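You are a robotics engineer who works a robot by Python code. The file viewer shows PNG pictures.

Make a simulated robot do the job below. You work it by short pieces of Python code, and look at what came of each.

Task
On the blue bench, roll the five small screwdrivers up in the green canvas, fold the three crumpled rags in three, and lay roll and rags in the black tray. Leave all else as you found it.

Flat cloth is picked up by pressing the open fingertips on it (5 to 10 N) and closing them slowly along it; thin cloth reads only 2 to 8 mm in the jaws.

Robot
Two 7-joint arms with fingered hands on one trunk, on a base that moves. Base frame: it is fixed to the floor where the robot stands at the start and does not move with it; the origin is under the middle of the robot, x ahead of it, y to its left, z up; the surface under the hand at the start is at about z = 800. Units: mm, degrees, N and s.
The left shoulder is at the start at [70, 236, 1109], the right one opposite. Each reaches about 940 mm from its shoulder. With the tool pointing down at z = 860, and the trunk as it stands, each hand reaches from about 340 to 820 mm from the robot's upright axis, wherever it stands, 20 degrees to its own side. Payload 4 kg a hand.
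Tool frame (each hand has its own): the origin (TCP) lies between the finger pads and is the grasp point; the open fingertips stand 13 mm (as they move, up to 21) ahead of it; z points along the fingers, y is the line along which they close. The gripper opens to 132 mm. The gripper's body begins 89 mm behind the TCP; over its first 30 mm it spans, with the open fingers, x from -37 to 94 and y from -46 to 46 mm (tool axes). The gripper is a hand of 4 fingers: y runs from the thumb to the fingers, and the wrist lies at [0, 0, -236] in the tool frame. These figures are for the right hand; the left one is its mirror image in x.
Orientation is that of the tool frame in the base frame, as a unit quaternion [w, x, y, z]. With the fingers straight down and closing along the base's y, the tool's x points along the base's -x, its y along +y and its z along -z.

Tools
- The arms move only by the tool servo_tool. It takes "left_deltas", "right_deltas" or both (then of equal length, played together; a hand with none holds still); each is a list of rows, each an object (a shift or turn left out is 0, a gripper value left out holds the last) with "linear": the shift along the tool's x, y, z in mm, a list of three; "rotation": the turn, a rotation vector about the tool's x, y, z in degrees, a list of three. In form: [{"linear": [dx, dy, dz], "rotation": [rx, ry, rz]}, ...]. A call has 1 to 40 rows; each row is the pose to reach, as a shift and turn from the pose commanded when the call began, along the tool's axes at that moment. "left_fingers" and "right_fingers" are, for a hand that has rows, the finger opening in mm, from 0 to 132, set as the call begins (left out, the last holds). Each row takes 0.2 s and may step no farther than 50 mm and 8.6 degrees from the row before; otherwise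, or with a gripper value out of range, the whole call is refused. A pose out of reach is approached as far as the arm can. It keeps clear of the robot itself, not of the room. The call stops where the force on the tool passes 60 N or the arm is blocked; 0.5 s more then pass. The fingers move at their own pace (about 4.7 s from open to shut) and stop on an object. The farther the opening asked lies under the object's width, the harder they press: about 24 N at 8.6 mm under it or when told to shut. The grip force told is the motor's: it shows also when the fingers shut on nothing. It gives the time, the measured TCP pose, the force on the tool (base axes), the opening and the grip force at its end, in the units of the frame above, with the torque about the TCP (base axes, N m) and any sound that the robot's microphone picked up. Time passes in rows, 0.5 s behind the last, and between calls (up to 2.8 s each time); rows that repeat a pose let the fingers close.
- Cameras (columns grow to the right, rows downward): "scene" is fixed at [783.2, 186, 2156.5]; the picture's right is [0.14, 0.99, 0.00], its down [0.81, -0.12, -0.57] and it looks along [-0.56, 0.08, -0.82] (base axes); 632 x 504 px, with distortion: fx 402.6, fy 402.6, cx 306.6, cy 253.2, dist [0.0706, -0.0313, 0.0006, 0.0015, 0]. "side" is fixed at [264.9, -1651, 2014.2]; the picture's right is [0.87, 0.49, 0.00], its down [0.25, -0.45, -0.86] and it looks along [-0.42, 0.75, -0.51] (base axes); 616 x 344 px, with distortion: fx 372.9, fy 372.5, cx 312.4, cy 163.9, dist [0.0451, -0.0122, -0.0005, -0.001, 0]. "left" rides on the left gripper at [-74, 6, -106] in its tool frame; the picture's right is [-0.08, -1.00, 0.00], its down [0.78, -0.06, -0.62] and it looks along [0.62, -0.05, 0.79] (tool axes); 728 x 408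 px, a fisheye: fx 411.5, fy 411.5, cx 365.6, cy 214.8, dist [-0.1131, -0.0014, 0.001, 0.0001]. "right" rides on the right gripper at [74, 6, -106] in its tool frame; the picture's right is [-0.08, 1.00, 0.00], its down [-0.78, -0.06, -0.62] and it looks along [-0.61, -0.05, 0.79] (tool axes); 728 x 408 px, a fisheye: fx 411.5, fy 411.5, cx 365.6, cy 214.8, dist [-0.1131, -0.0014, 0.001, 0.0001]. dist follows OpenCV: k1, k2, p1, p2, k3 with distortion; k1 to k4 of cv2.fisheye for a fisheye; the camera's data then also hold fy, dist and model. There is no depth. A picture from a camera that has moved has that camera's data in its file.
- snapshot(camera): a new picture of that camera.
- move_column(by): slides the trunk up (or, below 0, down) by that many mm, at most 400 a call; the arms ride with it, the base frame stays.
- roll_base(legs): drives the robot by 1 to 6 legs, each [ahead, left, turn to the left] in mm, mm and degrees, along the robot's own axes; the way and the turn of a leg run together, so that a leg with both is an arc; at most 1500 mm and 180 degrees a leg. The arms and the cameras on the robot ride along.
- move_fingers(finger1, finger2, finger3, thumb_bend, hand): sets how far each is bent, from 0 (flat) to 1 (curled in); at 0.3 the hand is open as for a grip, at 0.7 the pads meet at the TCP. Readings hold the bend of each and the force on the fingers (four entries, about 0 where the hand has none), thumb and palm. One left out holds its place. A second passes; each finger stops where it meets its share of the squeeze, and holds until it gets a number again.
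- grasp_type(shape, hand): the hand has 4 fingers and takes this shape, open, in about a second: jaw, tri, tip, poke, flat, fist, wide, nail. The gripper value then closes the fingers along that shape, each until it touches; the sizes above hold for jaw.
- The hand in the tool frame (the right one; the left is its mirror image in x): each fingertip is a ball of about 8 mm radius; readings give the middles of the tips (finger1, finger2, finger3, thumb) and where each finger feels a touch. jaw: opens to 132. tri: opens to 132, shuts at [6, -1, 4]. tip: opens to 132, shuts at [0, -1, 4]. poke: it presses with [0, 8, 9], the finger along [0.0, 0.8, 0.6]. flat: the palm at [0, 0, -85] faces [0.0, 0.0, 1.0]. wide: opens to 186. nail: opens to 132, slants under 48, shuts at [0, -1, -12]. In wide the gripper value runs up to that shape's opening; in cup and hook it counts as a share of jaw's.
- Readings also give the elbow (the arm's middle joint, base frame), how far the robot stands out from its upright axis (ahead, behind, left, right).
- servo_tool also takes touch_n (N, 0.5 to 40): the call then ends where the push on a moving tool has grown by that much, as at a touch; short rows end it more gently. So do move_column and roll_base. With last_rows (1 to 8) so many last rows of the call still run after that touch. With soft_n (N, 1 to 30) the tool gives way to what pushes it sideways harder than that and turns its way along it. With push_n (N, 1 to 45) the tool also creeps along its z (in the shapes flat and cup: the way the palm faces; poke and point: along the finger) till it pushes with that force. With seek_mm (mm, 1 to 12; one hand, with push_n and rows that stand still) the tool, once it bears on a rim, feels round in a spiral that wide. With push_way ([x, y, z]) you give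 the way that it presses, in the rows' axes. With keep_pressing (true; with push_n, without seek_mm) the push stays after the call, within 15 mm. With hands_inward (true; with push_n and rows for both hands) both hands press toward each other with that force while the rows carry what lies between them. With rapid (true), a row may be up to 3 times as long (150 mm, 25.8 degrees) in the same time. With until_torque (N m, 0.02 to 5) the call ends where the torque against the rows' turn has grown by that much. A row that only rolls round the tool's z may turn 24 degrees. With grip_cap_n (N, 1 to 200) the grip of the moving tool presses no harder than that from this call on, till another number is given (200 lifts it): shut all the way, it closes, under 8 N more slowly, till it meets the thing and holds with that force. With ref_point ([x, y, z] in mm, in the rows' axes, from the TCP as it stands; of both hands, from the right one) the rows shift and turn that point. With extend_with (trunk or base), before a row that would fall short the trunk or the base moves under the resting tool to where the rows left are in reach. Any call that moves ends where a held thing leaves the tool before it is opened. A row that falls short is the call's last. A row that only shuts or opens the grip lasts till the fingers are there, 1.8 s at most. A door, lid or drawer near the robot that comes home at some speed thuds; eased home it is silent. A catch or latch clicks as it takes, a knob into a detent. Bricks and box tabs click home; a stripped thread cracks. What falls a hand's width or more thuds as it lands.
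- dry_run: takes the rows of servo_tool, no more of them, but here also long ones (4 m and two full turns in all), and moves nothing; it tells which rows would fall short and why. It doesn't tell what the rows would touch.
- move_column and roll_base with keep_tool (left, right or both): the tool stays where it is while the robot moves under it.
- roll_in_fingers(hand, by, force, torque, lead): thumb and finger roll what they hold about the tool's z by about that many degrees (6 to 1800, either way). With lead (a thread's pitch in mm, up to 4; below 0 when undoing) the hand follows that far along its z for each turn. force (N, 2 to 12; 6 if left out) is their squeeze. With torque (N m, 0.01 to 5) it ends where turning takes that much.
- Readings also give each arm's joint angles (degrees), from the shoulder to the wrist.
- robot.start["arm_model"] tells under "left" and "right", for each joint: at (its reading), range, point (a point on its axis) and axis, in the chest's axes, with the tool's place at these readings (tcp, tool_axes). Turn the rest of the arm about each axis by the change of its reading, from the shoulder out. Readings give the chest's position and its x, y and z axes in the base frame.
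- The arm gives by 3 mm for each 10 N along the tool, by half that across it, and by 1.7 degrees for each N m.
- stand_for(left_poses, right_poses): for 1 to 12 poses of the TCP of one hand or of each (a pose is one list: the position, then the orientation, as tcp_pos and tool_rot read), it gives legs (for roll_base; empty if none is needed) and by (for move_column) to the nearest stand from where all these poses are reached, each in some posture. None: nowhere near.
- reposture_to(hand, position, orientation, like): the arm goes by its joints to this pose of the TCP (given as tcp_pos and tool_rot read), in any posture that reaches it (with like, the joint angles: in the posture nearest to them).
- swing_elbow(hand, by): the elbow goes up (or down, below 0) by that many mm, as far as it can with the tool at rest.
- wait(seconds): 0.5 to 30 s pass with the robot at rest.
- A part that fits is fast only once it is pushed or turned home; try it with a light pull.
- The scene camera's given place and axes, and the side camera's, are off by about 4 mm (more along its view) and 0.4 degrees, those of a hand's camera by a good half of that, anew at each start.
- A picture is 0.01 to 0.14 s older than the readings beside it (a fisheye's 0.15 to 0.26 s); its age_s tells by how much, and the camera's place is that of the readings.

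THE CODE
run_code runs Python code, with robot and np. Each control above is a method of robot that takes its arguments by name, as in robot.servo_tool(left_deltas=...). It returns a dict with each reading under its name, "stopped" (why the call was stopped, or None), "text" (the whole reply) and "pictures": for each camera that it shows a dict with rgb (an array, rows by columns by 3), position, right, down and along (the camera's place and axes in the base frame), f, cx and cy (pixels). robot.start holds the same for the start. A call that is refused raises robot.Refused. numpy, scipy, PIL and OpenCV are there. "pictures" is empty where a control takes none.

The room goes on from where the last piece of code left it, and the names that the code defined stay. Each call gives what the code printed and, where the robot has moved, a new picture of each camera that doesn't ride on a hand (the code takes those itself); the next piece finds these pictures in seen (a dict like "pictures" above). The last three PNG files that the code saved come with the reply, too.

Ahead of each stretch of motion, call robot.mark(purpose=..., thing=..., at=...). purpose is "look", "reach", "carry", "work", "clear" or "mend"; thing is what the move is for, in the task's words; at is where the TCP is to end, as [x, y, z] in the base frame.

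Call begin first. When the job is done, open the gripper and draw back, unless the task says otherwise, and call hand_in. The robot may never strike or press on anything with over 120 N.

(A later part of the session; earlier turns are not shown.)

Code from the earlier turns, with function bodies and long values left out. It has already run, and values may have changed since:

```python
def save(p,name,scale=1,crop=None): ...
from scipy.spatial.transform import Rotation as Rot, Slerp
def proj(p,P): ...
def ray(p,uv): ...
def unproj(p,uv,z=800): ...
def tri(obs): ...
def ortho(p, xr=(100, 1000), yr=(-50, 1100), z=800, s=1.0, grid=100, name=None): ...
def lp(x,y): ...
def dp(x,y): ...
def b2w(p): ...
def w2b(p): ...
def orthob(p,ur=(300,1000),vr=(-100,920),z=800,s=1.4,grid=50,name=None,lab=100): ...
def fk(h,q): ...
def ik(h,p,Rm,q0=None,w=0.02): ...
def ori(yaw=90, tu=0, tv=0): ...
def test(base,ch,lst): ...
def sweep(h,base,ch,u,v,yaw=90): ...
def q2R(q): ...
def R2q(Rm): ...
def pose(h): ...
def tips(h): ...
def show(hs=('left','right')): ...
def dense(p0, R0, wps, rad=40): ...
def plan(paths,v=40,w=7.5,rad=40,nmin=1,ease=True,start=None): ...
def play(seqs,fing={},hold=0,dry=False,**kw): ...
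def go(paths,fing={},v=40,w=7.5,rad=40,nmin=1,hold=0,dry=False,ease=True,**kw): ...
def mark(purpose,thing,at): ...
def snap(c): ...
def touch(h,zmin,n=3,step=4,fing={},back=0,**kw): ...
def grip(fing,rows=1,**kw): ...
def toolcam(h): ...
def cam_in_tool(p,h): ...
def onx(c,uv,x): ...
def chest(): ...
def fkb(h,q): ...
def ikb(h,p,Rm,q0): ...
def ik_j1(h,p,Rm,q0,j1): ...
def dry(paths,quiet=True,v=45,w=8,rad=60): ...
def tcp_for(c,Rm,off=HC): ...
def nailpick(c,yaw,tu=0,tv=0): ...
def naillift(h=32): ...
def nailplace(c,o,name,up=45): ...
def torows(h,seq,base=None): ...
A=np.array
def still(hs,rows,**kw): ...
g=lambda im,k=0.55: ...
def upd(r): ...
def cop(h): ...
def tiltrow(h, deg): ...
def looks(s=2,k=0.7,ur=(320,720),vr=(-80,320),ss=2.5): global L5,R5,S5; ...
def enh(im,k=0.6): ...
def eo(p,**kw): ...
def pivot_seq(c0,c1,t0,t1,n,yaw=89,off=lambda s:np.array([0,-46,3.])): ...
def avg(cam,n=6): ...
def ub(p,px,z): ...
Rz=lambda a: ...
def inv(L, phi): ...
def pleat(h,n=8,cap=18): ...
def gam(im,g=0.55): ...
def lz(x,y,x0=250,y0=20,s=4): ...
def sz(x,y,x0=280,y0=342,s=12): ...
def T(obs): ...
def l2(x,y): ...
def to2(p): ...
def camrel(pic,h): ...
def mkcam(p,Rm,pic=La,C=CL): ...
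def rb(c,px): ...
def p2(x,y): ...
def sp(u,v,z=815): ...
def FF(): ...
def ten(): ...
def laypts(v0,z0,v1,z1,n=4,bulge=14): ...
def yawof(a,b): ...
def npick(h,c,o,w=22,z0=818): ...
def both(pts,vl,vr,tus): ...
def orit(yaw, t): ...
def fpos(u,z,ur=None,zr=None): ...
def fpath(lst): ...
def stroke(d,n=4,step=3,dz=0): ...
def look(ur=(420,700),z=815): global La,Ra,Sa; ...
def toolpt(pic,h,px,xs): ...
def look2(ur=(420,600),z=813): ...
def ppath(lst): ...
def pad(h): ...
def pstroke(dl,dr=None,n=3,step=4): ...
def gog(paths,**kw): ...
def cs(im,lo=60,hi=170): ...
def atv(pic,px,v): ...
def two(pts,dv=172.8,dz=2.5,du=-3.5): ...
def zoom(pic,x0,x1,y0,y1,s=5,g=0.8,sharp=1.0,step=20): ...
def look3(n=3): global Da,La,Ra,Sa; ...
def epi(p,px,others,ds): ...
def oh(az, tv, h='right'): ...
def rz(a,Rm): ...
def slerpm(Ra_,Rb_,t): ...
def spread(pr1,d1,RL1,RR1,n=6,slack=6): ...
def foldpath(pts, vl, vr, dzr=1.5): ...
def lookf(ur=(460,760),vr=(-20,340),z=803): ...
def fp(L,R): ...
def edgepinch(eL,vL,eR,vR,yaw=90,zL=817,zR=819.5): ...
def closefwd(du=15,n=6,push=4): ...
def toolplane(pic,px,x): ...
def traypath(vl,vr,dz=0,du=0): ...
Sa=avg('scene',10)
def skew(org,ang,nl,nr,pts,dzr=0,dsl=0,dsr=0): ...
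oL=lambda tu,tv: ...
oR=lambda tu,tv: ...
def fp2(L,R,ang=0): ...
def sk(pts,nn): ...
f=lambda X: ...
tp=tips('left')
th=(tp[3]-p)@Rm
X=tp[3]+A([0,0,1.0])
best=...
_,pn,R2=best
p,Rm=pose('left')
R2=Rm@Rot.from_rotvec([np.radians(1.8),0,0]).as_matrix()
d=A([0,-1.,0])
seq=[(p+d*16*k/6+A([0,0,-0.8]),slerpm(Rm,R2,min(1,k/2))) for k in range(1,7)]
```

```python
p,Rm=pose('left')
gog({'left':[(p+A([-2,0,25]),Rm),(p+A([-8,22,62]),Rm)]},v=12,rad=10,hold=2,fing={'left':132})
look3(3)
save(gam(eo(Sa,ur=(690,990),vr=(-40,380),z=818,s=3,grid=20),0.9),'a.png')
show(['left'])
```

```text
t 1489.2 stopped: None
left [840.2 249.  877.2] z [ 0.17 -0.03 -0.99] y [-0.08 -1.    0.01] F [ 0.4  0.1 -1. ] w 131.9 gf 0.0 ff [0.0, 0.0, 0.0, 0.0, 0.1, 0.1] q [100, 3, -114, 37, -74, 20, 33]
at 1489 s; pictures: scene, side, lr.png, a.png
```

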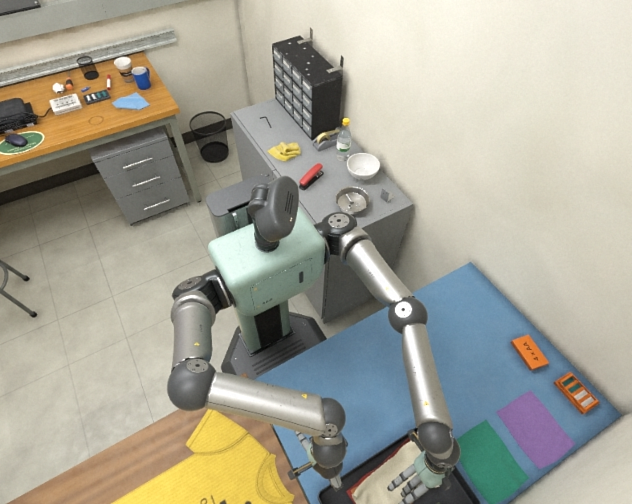

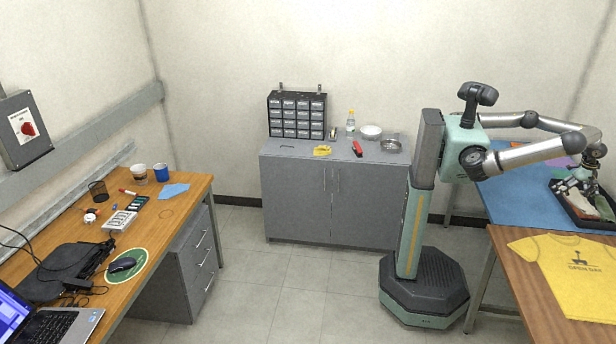

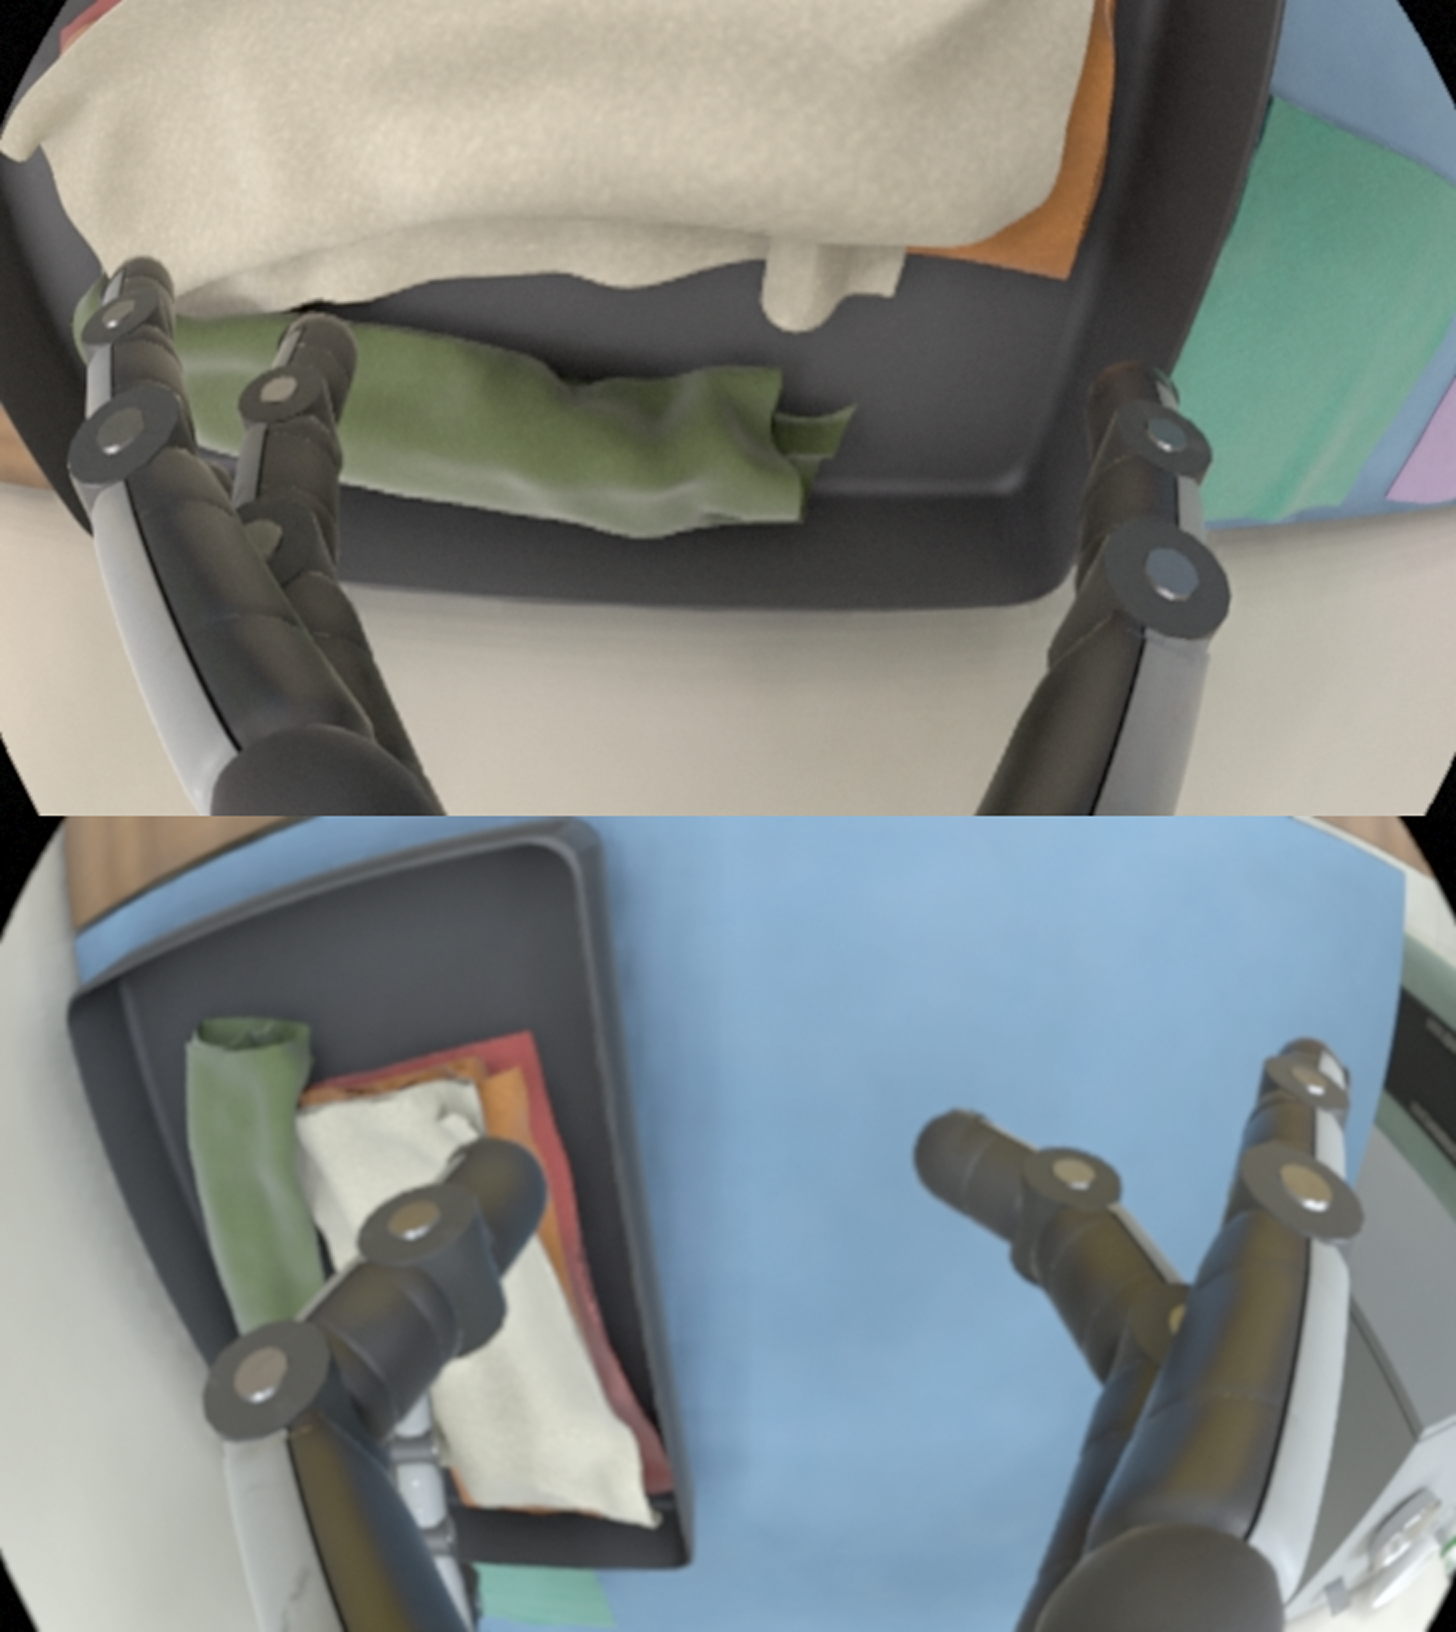

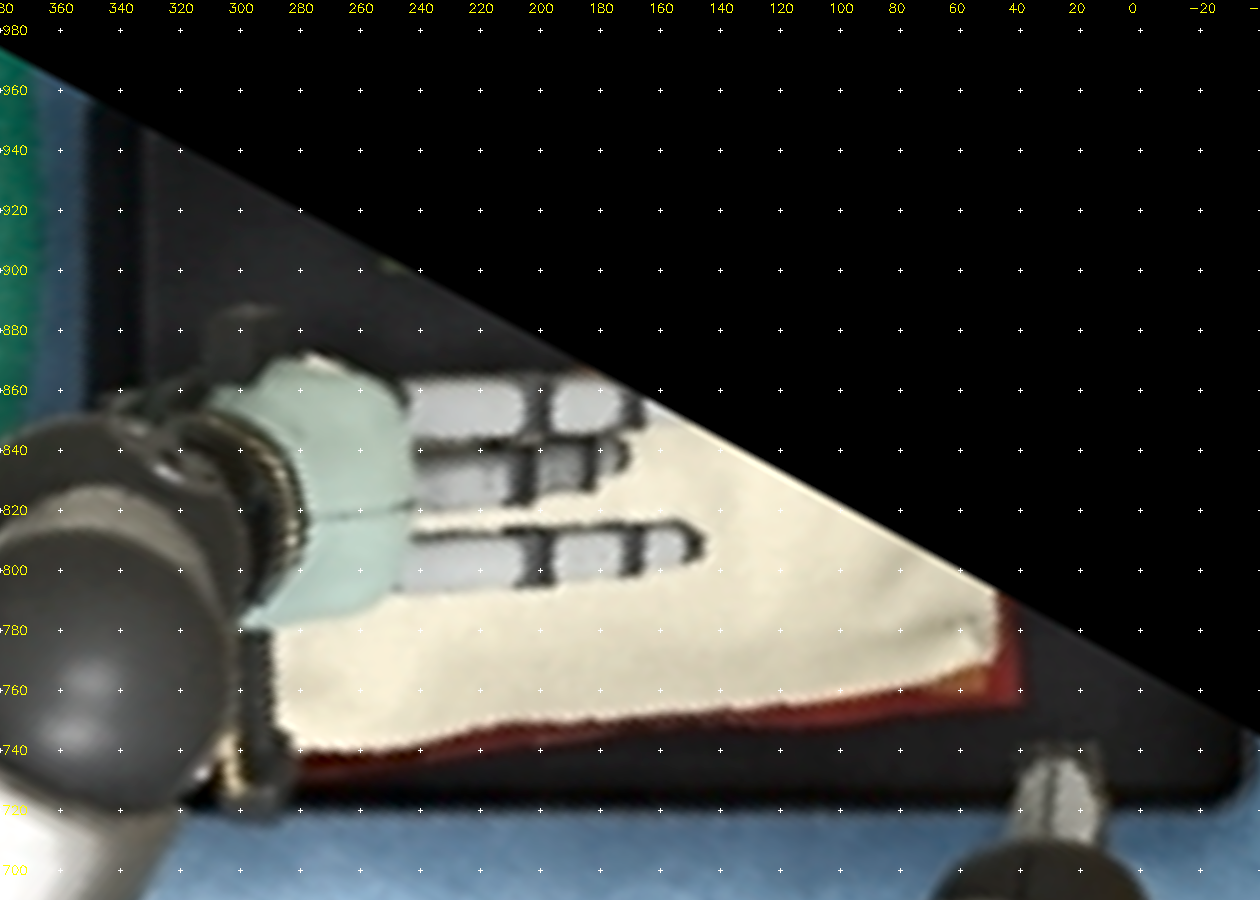

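```python
La=avg('left',8);Ra=avg('right',6);Da=avg('side',10)
save(zoom(La,360,560,90,190,s=7,g=0.9,sharp=1.5,step=10),'a.png')
save(np.hstack([zoom(Da,560,616,175,215,s=14,g=0.9,step=5),zoom(Ra,190,270,290,360,s=8,g=1.0,step=10)]),'b.png')
for z in (812,818,824):
    print(z,[ub(La,q,z)[:2].tolist() for q in [(447,147),(453,124),(425,147),(455,127),(534,138)]])
for z in (840,850): print(z,ub(La,(400,165),z))
```

```text
812 [[871.9, 286.4], [857.8, 287.6], [872.5, 275.5], [859.5, 288.8], [862.5, 331.4]]
818 [[867.2, 285.1], [853.7, 286.2], [867.8, 274.6], [855.3, 287.4], [858.1, 328.3]]
824 [[862.5, 283.7], [849.5, 284.8], [863.1, 273.6], [851.1, 285.9], [853.8, 325.2]]
840 [860.5 261.5 840. ]
850 [851.9 260.7 850. ]
at 1489 s; pictures: a.png, b.png
```

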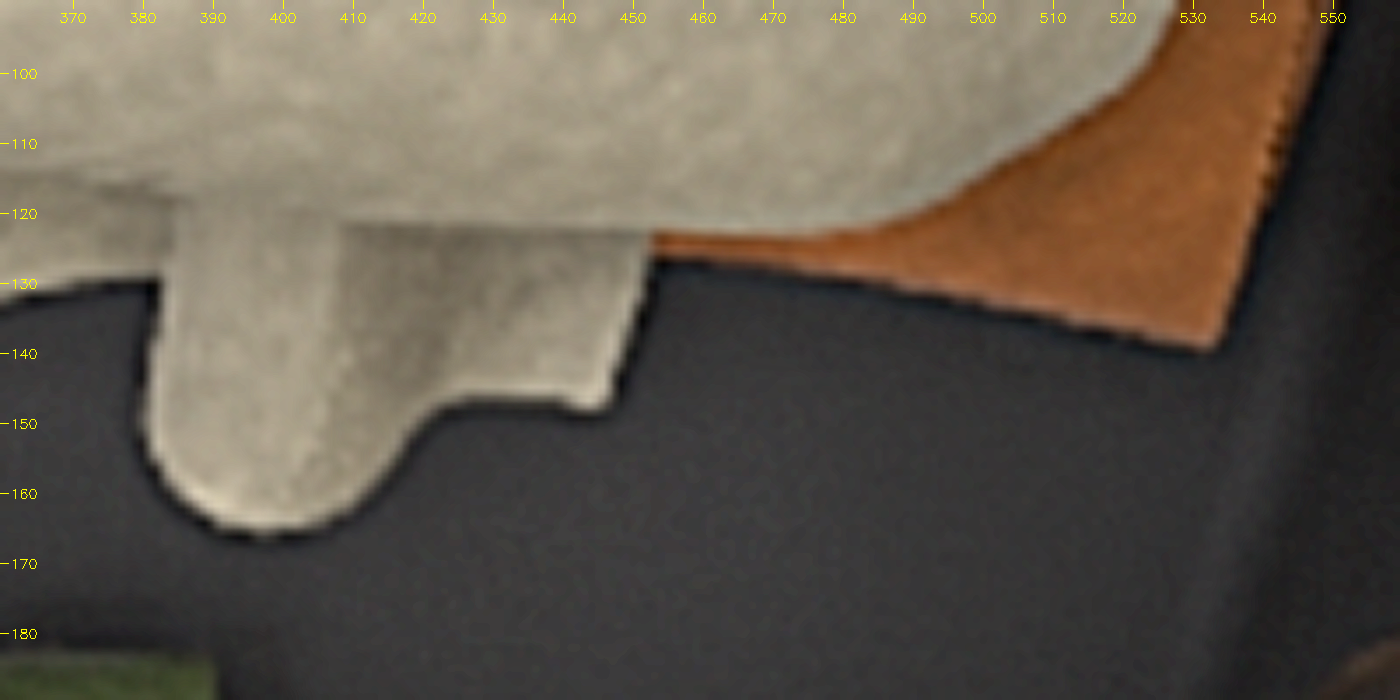

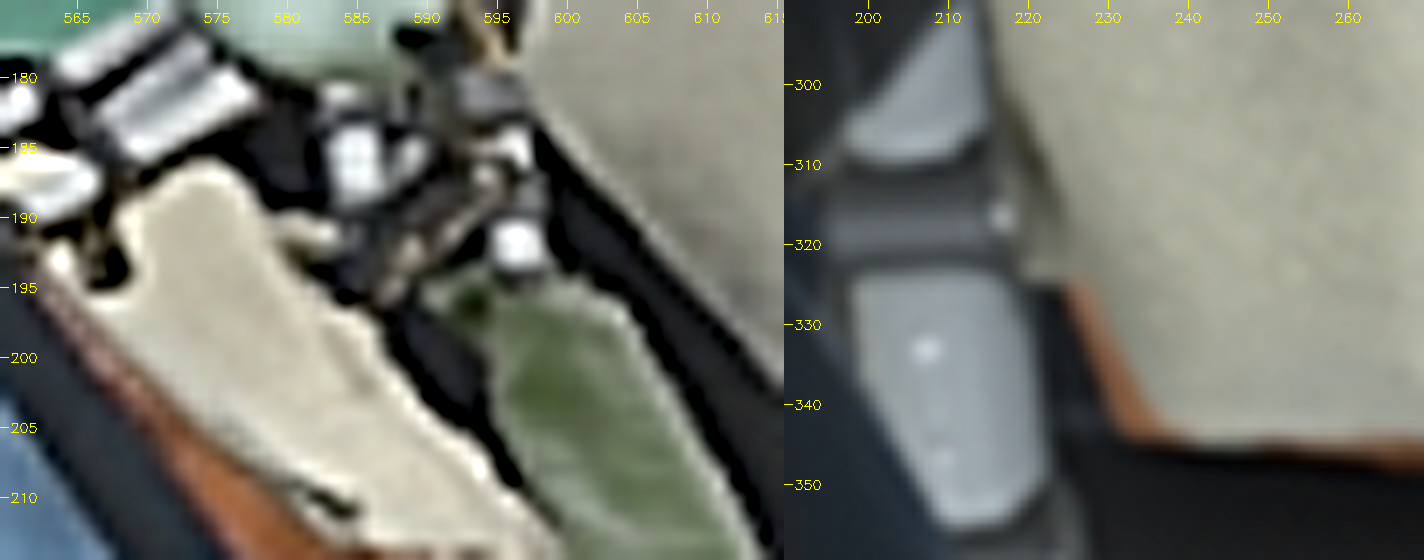

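```python
show(['left','right'])
print(tips('left'))
look3(4)
save(eo(Sa,ur=(680,1020),vr=(-80,400),z=830,s=3,grid=50),'eo.png')
```

```text
t 1489.2 stopped: None
left [840.2 249.  877.2] z [ 0.17 -0.03 -0.99] y [-0.08 -1.    0.01] F [ 0.4  0.1 -1. ] w 131.9 gf 0.0 ff [0.0, 0.0, 0.0, 0.0, 0.1, 0.1] q [100, 3, -114, 37, -74, 20, 33]
right [679.7   9.5 974. ] z [ 0.  0. -1.] y [-1. -0. -0.] F [ 0.7 -0.4  0.5] w 58.9 gf 0.1 ff [0.0, 0.0, 0.1, 0.0, 0.1, 0.0] q [125, 17, -122, 86, -72, 34, -25]
[[808.04441436 149.46627561 887.09743294]
 [834.90735281 174.93937534 873.0477451 ]
 [852.93484152 144.68637964 894.96522447]
 [846.12388421 324.02109465 872.2991517 ]]
at 1489 s; pictures: lr.png, eo.png
```

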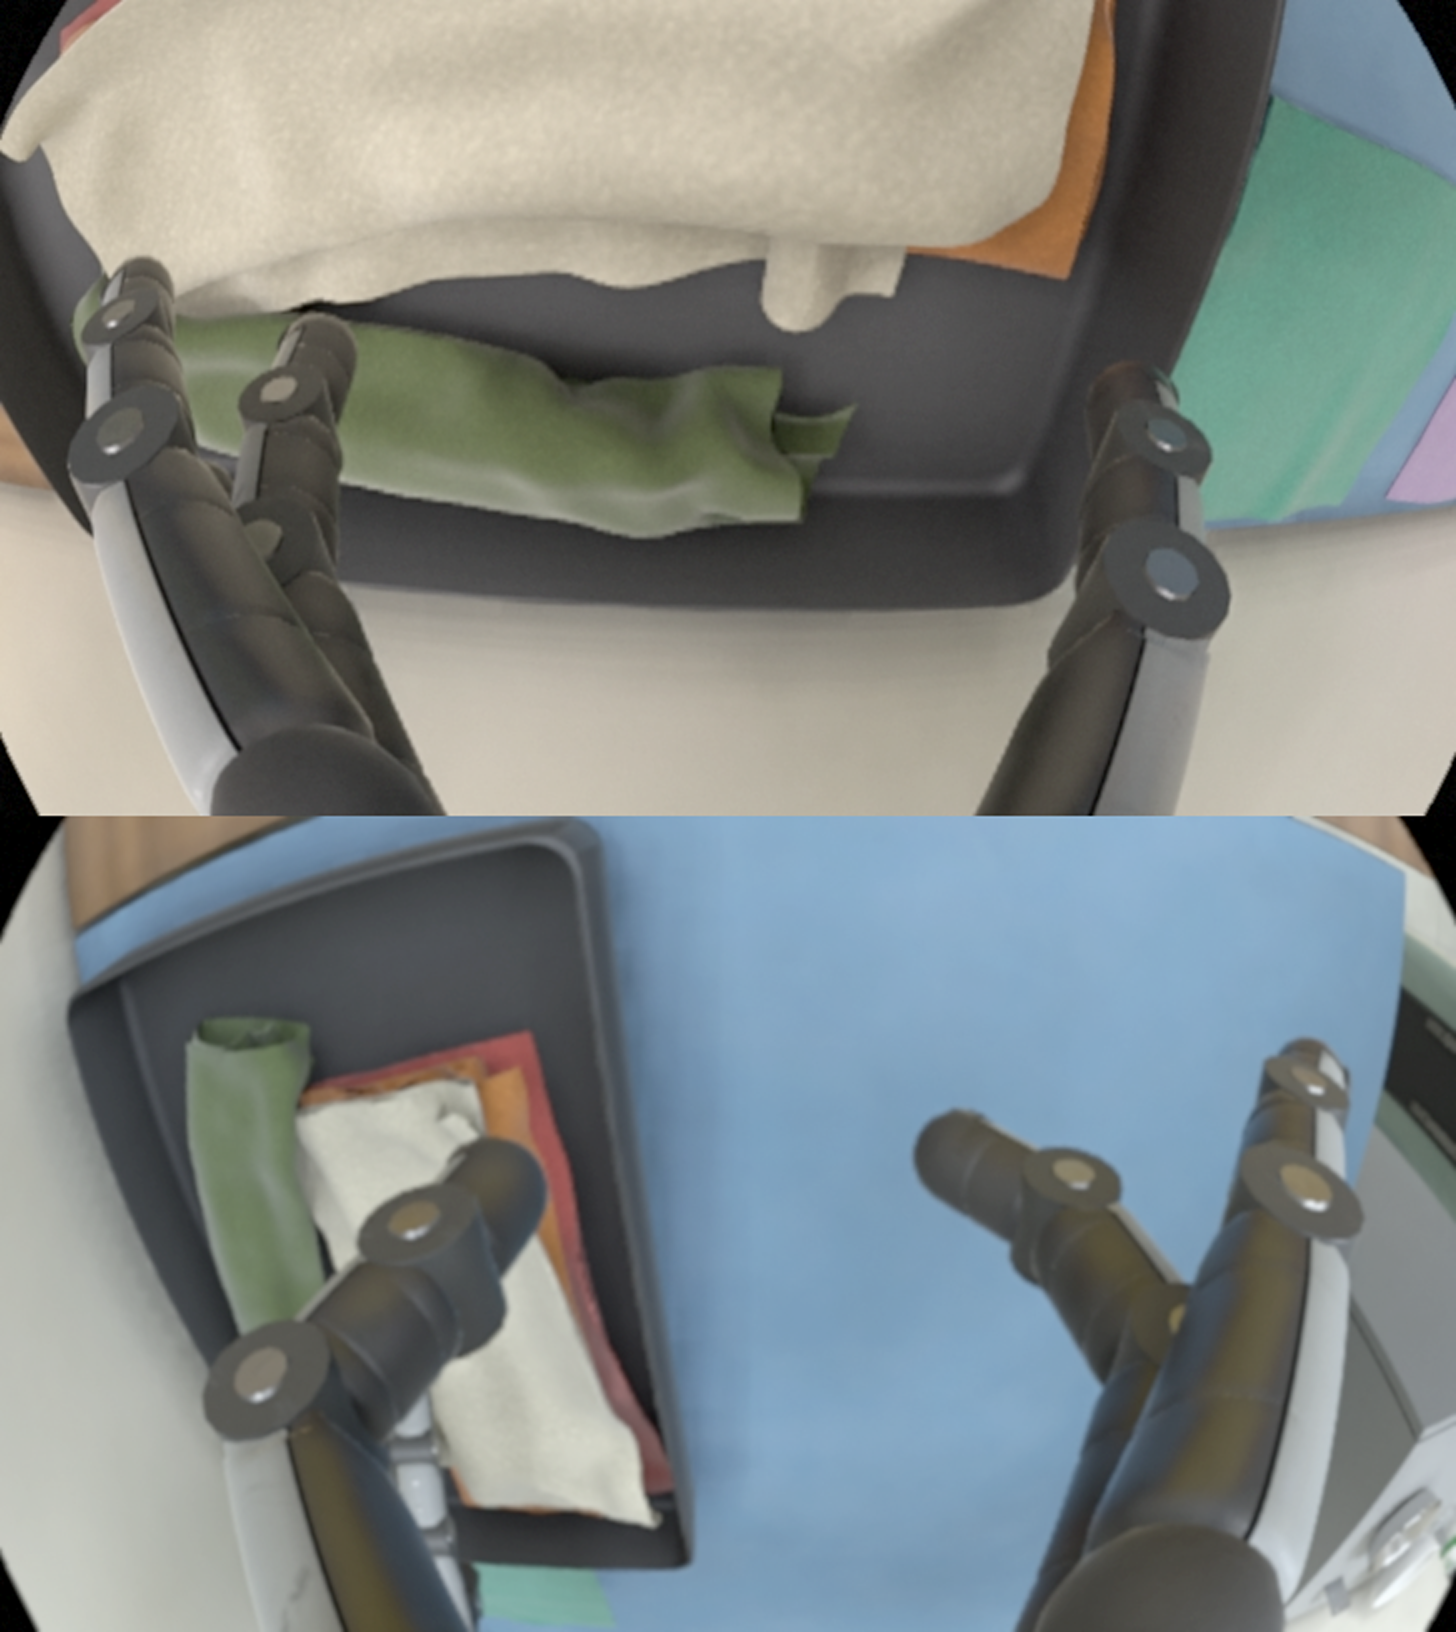

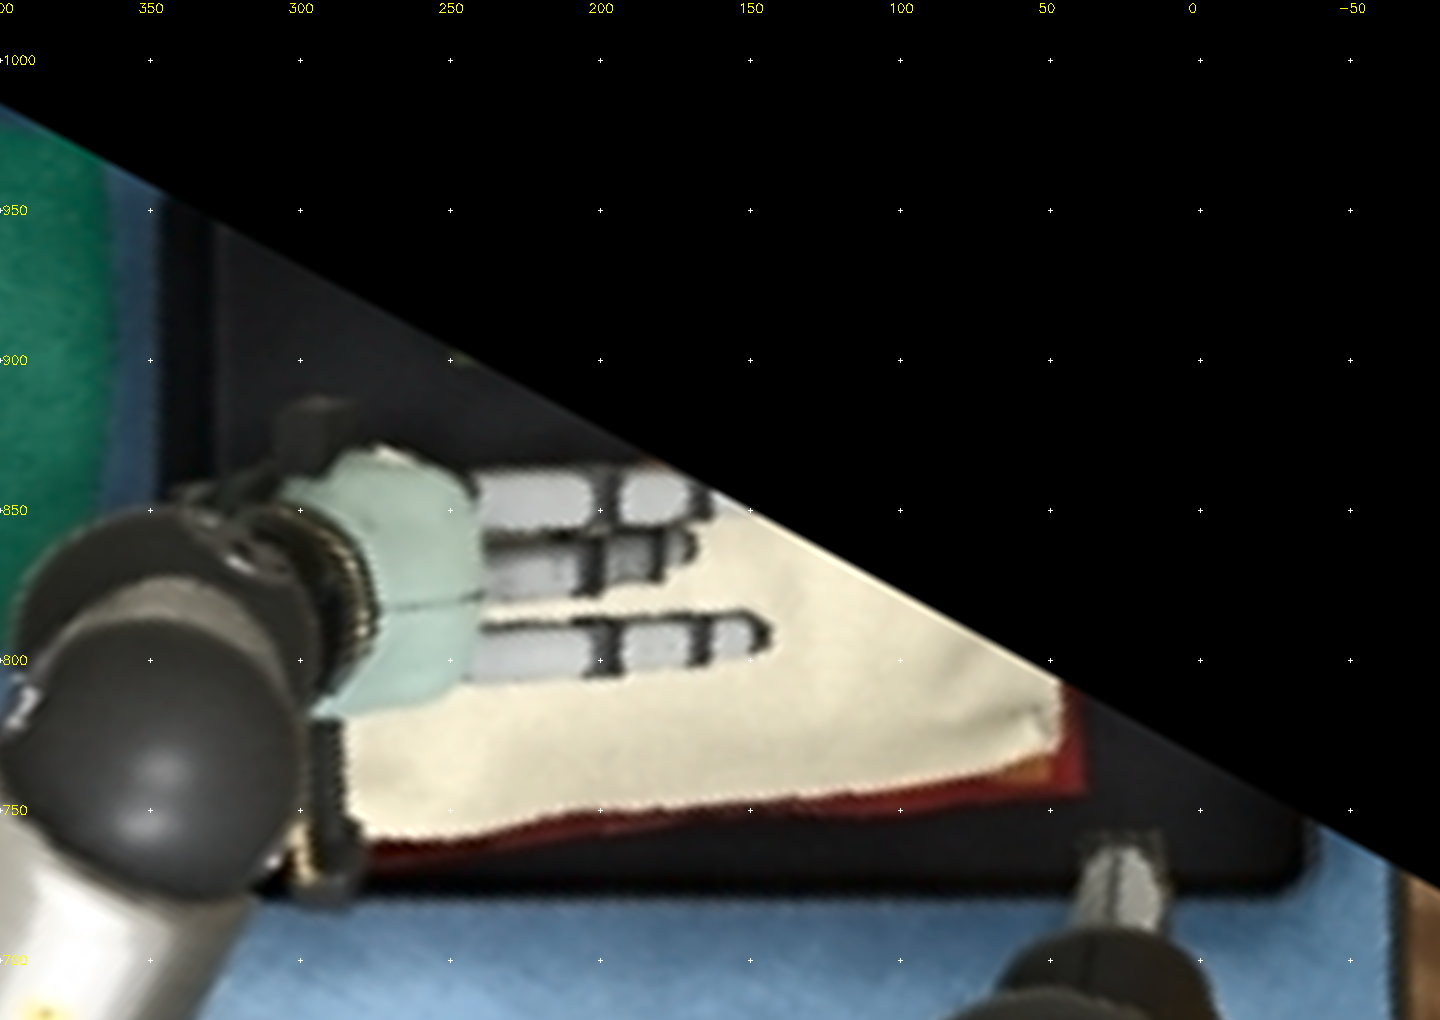

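```python
import inspect
for nm,px in dict(corner=(893,296),footR=(850,293),edgeUp=(905,250),orCorner=(1068,278),orEdge=(925,250),ridgeTop=(797,330),cream_mid=(630,287)).items():
    print(nm,[np.round(ub(La,(px[0]/2,px[1]/2),z),0).tolist() for z in (808,815,822,835)])
import PIL.Image as I
im=I.fromarray(np.uint8(np.clip(La['rgb'],0,255)))
save(np.array(im.crop((340,80,580,220)).resize((1440,840),I.BICUBIC)),'z.png')
p,R=pose('left'); print(p,R)
tl=(tips('left')-p)@R; print(tl)
```

```text
corner [[876.0, 287.0, 808.0], [870.0, 286.0, 815.0], [865.0, 284.0, 822.0], [854.0, 281.0, 835.0]]
footR [[875.0, 276.0, 808.0], [870.0, 275.0, 815.0], [864.0, 274.0, 822.0], [854.0, 272.0, 835.0]]
edgeUp [[861.0, 288.0, 808.0], [856.0, 287.0, 815.0], [852.0, 285.0, 822.0], [842.0, 282.0, 835.0]]
orCorner [[866.0, 334.0, 808.0], [861.0, 330.0, 815.0], [856.0, 326.0, 822.0], [846.0, 320.0, 835.0]]
orEdge [[861.0, 293.0, 808.0], [856.0, 292.0, 815.0], [851.0, 290.0, 822.0], [842.0, 286.0, 835.0]]
ridgeTop [[888.0, 264.0, 808.0], [882.0, 263.0, 815.0], [876.0, 262.0, 822.0], [865.0, 261.0, 835.0]]
cream_mid [[875.0, 221.0, 808.0], [869.0, 222.0, 815.0], [864.0, 224.0, 822.0], [854.0, 226.0, 835.0]]
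[840.21086095 249.01124301 877.2       ] [[ 0.98296489 -0.0750586   0.1677684 ]
 [-0.07176461 -0.99709249 -0.02562027]
 [ 0.16920363  0.01314399 -0.98549346]]
[[-22.8 101.8 -12.6]
 [ -0.6  74.2   5.1]
 [ 23.  103.3 -12.7]
 [ -0.4 -75.3   3.9]]
at 1489 s; pictures: z.png
```

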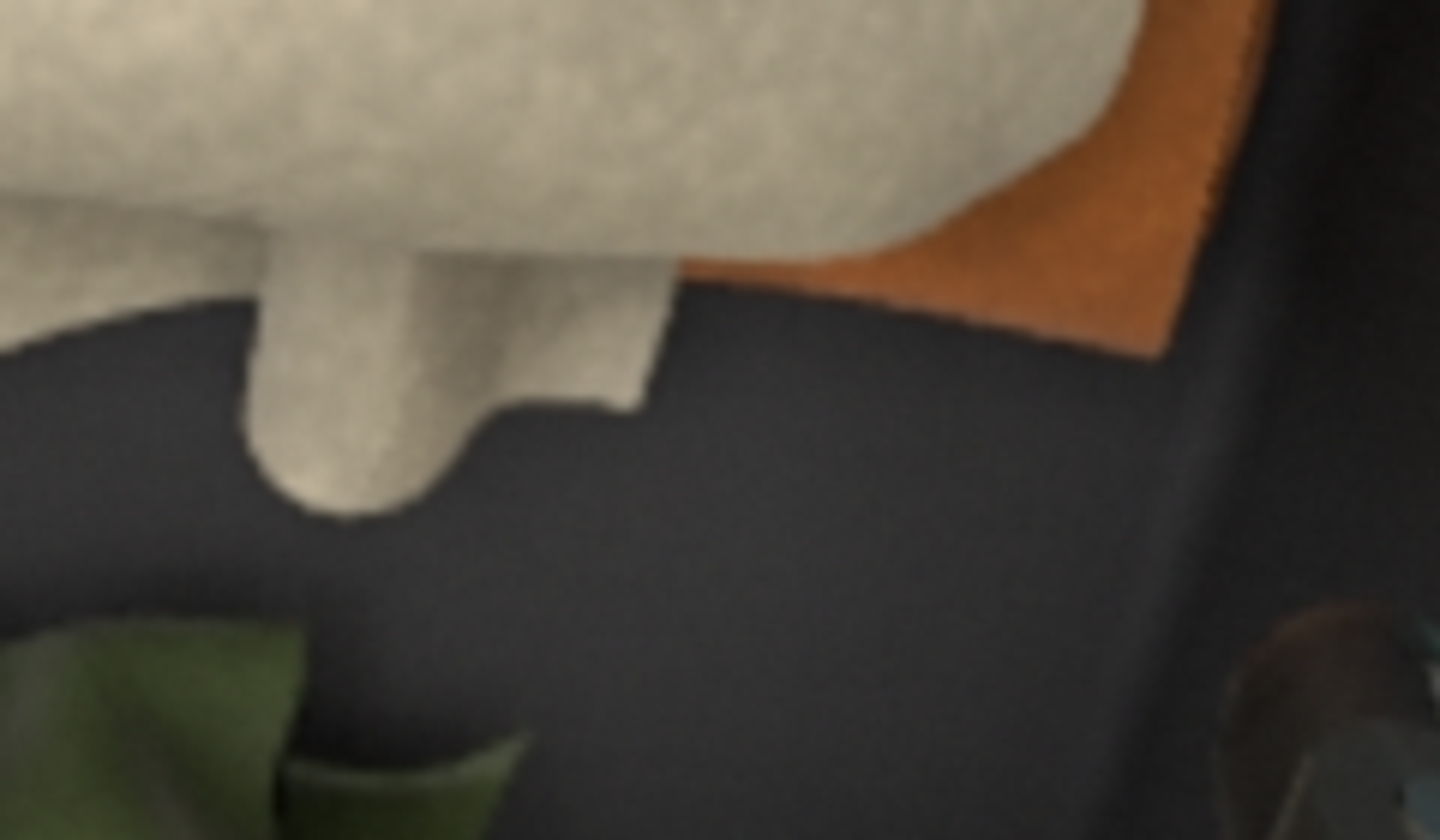

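```python
from scipy.spatial.transform import Rotation as Rot
th_l=A([-0.4,-75.3,3.9])
def mk(yawd,tu,t):
    R0=ori(yawd,tu,0)
    return R0@Rot.from_euler('x',-t,degrees=True).as_matrix()
for tu in (0,4,8):
    Rm=mk(178,tu,15)
    tp=lambda q:A(q,float)-Rm@th_l
    print(tu,np.round(Rm[:,2],2),np.round(Rm[:,1],2),np.round(tp([866,279,816])),np.round(tp([866,279,816])+Rm@A([0,74,5])))
    print(dry({'left':[(tp([866,281,862]),Rm),(tp([866,279,812]),Rm),(tp([868,312,812]),Rm)]}))
```

```text
0 [-0.01 -0.26 -0.97] [-0.03 -0.97  0.26] [864. 207. 839.] [861. 135. 854.]
(4, 'left hand would fall short: row 2, 3, 4 (row 2: joint 3 at its end (1 is at the shoulder); short by 12.0 mm and 5.0 degrees; another posture of the arm reaches the last pose; with extend_with the robot looks for a place from which the rows are in reach)')
4 [ 0.06 -0.26 -0.96] [-0.05 -0.97  0.26] [862. 207. 839.] [859. 135. 853.]
(4, 'every row is in reach')
8 [ 0.13 -0.26 -0.96] [-0.07 -0.97  0.25] [861. 207. 839.] [856. 135. 853.]
(4, 'every row is in reach')
at 1489 s; pictures: scene, side
```

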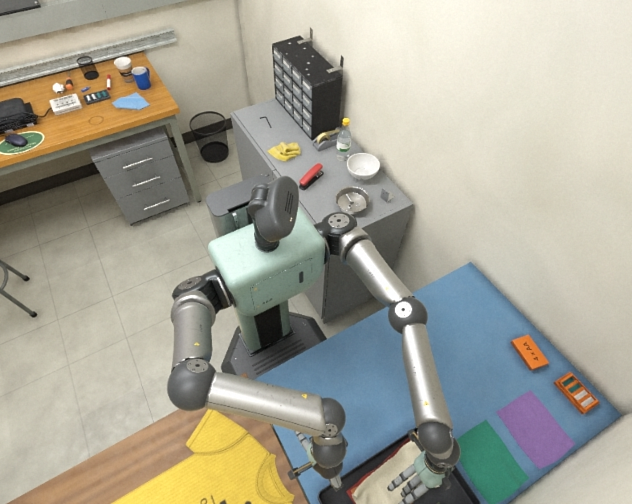

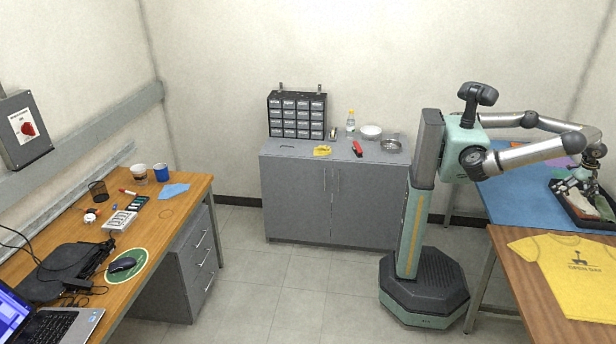

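```python
Rm=mk(178,6,15)
tp=lambda q:A(q,float)-Rm@th_l
mark('mend','cream rag: ruck at its corner',tp([866,279,816]))
gog({'left':[(tp([866,283,866]),Rm),(tp([866,281,838]),Rm)]},v=80,w=25,rad=15,hold=1)
show(['left']); print(tips('left'))
look3(4)
im=I.fromarray(np.uint8(np.clip(La['rgb'],0,255)))
save(np.array(im.crop((440,80,680,260)).resize((1440,1080),I.BICUBIC)),'z.png')
```

```text
Traceback (most recent call last):
  File "code294", line 3, in gog
    r=_gog0(paths,**kw)
  File "code158", line 8, in gog
    return go(paths,**kw)
  File "code7", line 65, in go
    return play(plan(paths,v,w,rad,nmin,ease),fing,hold,dry,**kw)
  File "code7", line 59, in play
    r=upd(robot.servo_tool(**a,**kw))
          ~~~~~~~~~~~~~~~~^^^^^^^^^^
Refused: row 1 steps farther than a row can; nothing moved
at 1489 s; pictures: scene, side
```

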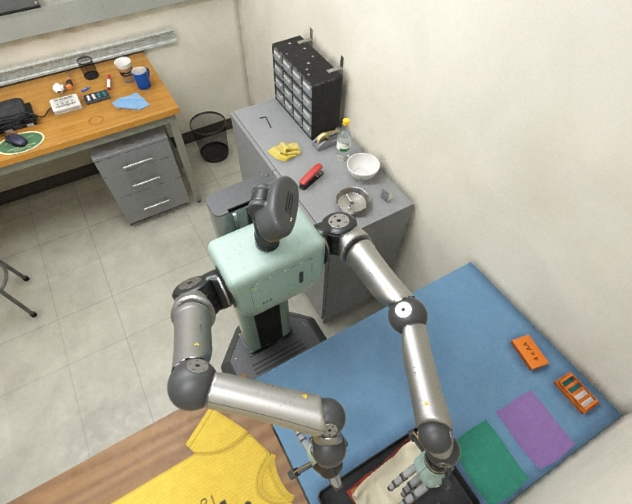

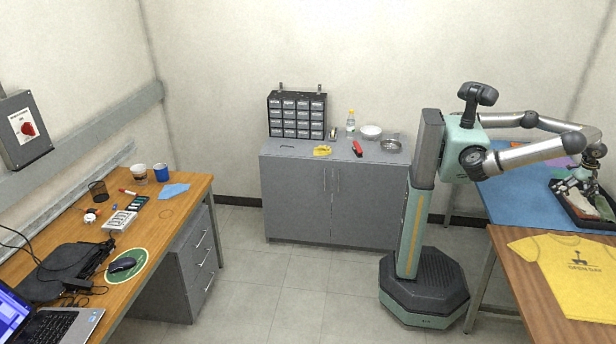

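```python
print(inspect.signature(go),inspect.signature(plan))
gog({'left':[(tp([866,283,866]),Rm),(tp([866,281,838]),Rm)]},v=18,w=4,rad=15,hold=1)
show(['left']); print(tips('left'))
look3(4)
im=I.fromarray(np.uint8(np.clip(La['rgb'],0,255)))
save(np.array(im.crop((440,80,680,260)).resize((1440,1080),I.BICUBIC)),'z.png')
```

```text
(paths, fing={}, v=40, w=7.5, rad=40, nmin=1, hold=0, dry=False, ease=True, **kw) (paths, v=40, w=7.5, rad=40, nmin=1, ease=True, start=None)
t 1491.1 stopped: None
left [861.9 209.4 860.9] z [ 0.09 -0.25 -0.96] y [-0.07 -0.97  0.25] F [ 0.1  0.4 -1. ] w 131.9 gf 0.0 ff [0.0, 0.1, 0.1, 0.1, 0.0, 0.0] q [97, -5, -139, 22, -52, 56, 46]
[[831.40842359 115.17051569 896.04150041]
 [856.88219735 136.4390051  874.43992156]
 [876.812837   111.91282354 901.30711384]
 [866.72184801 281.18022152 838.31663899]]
at 1491 s; pictures: scene, side, lr.png, z.png
```

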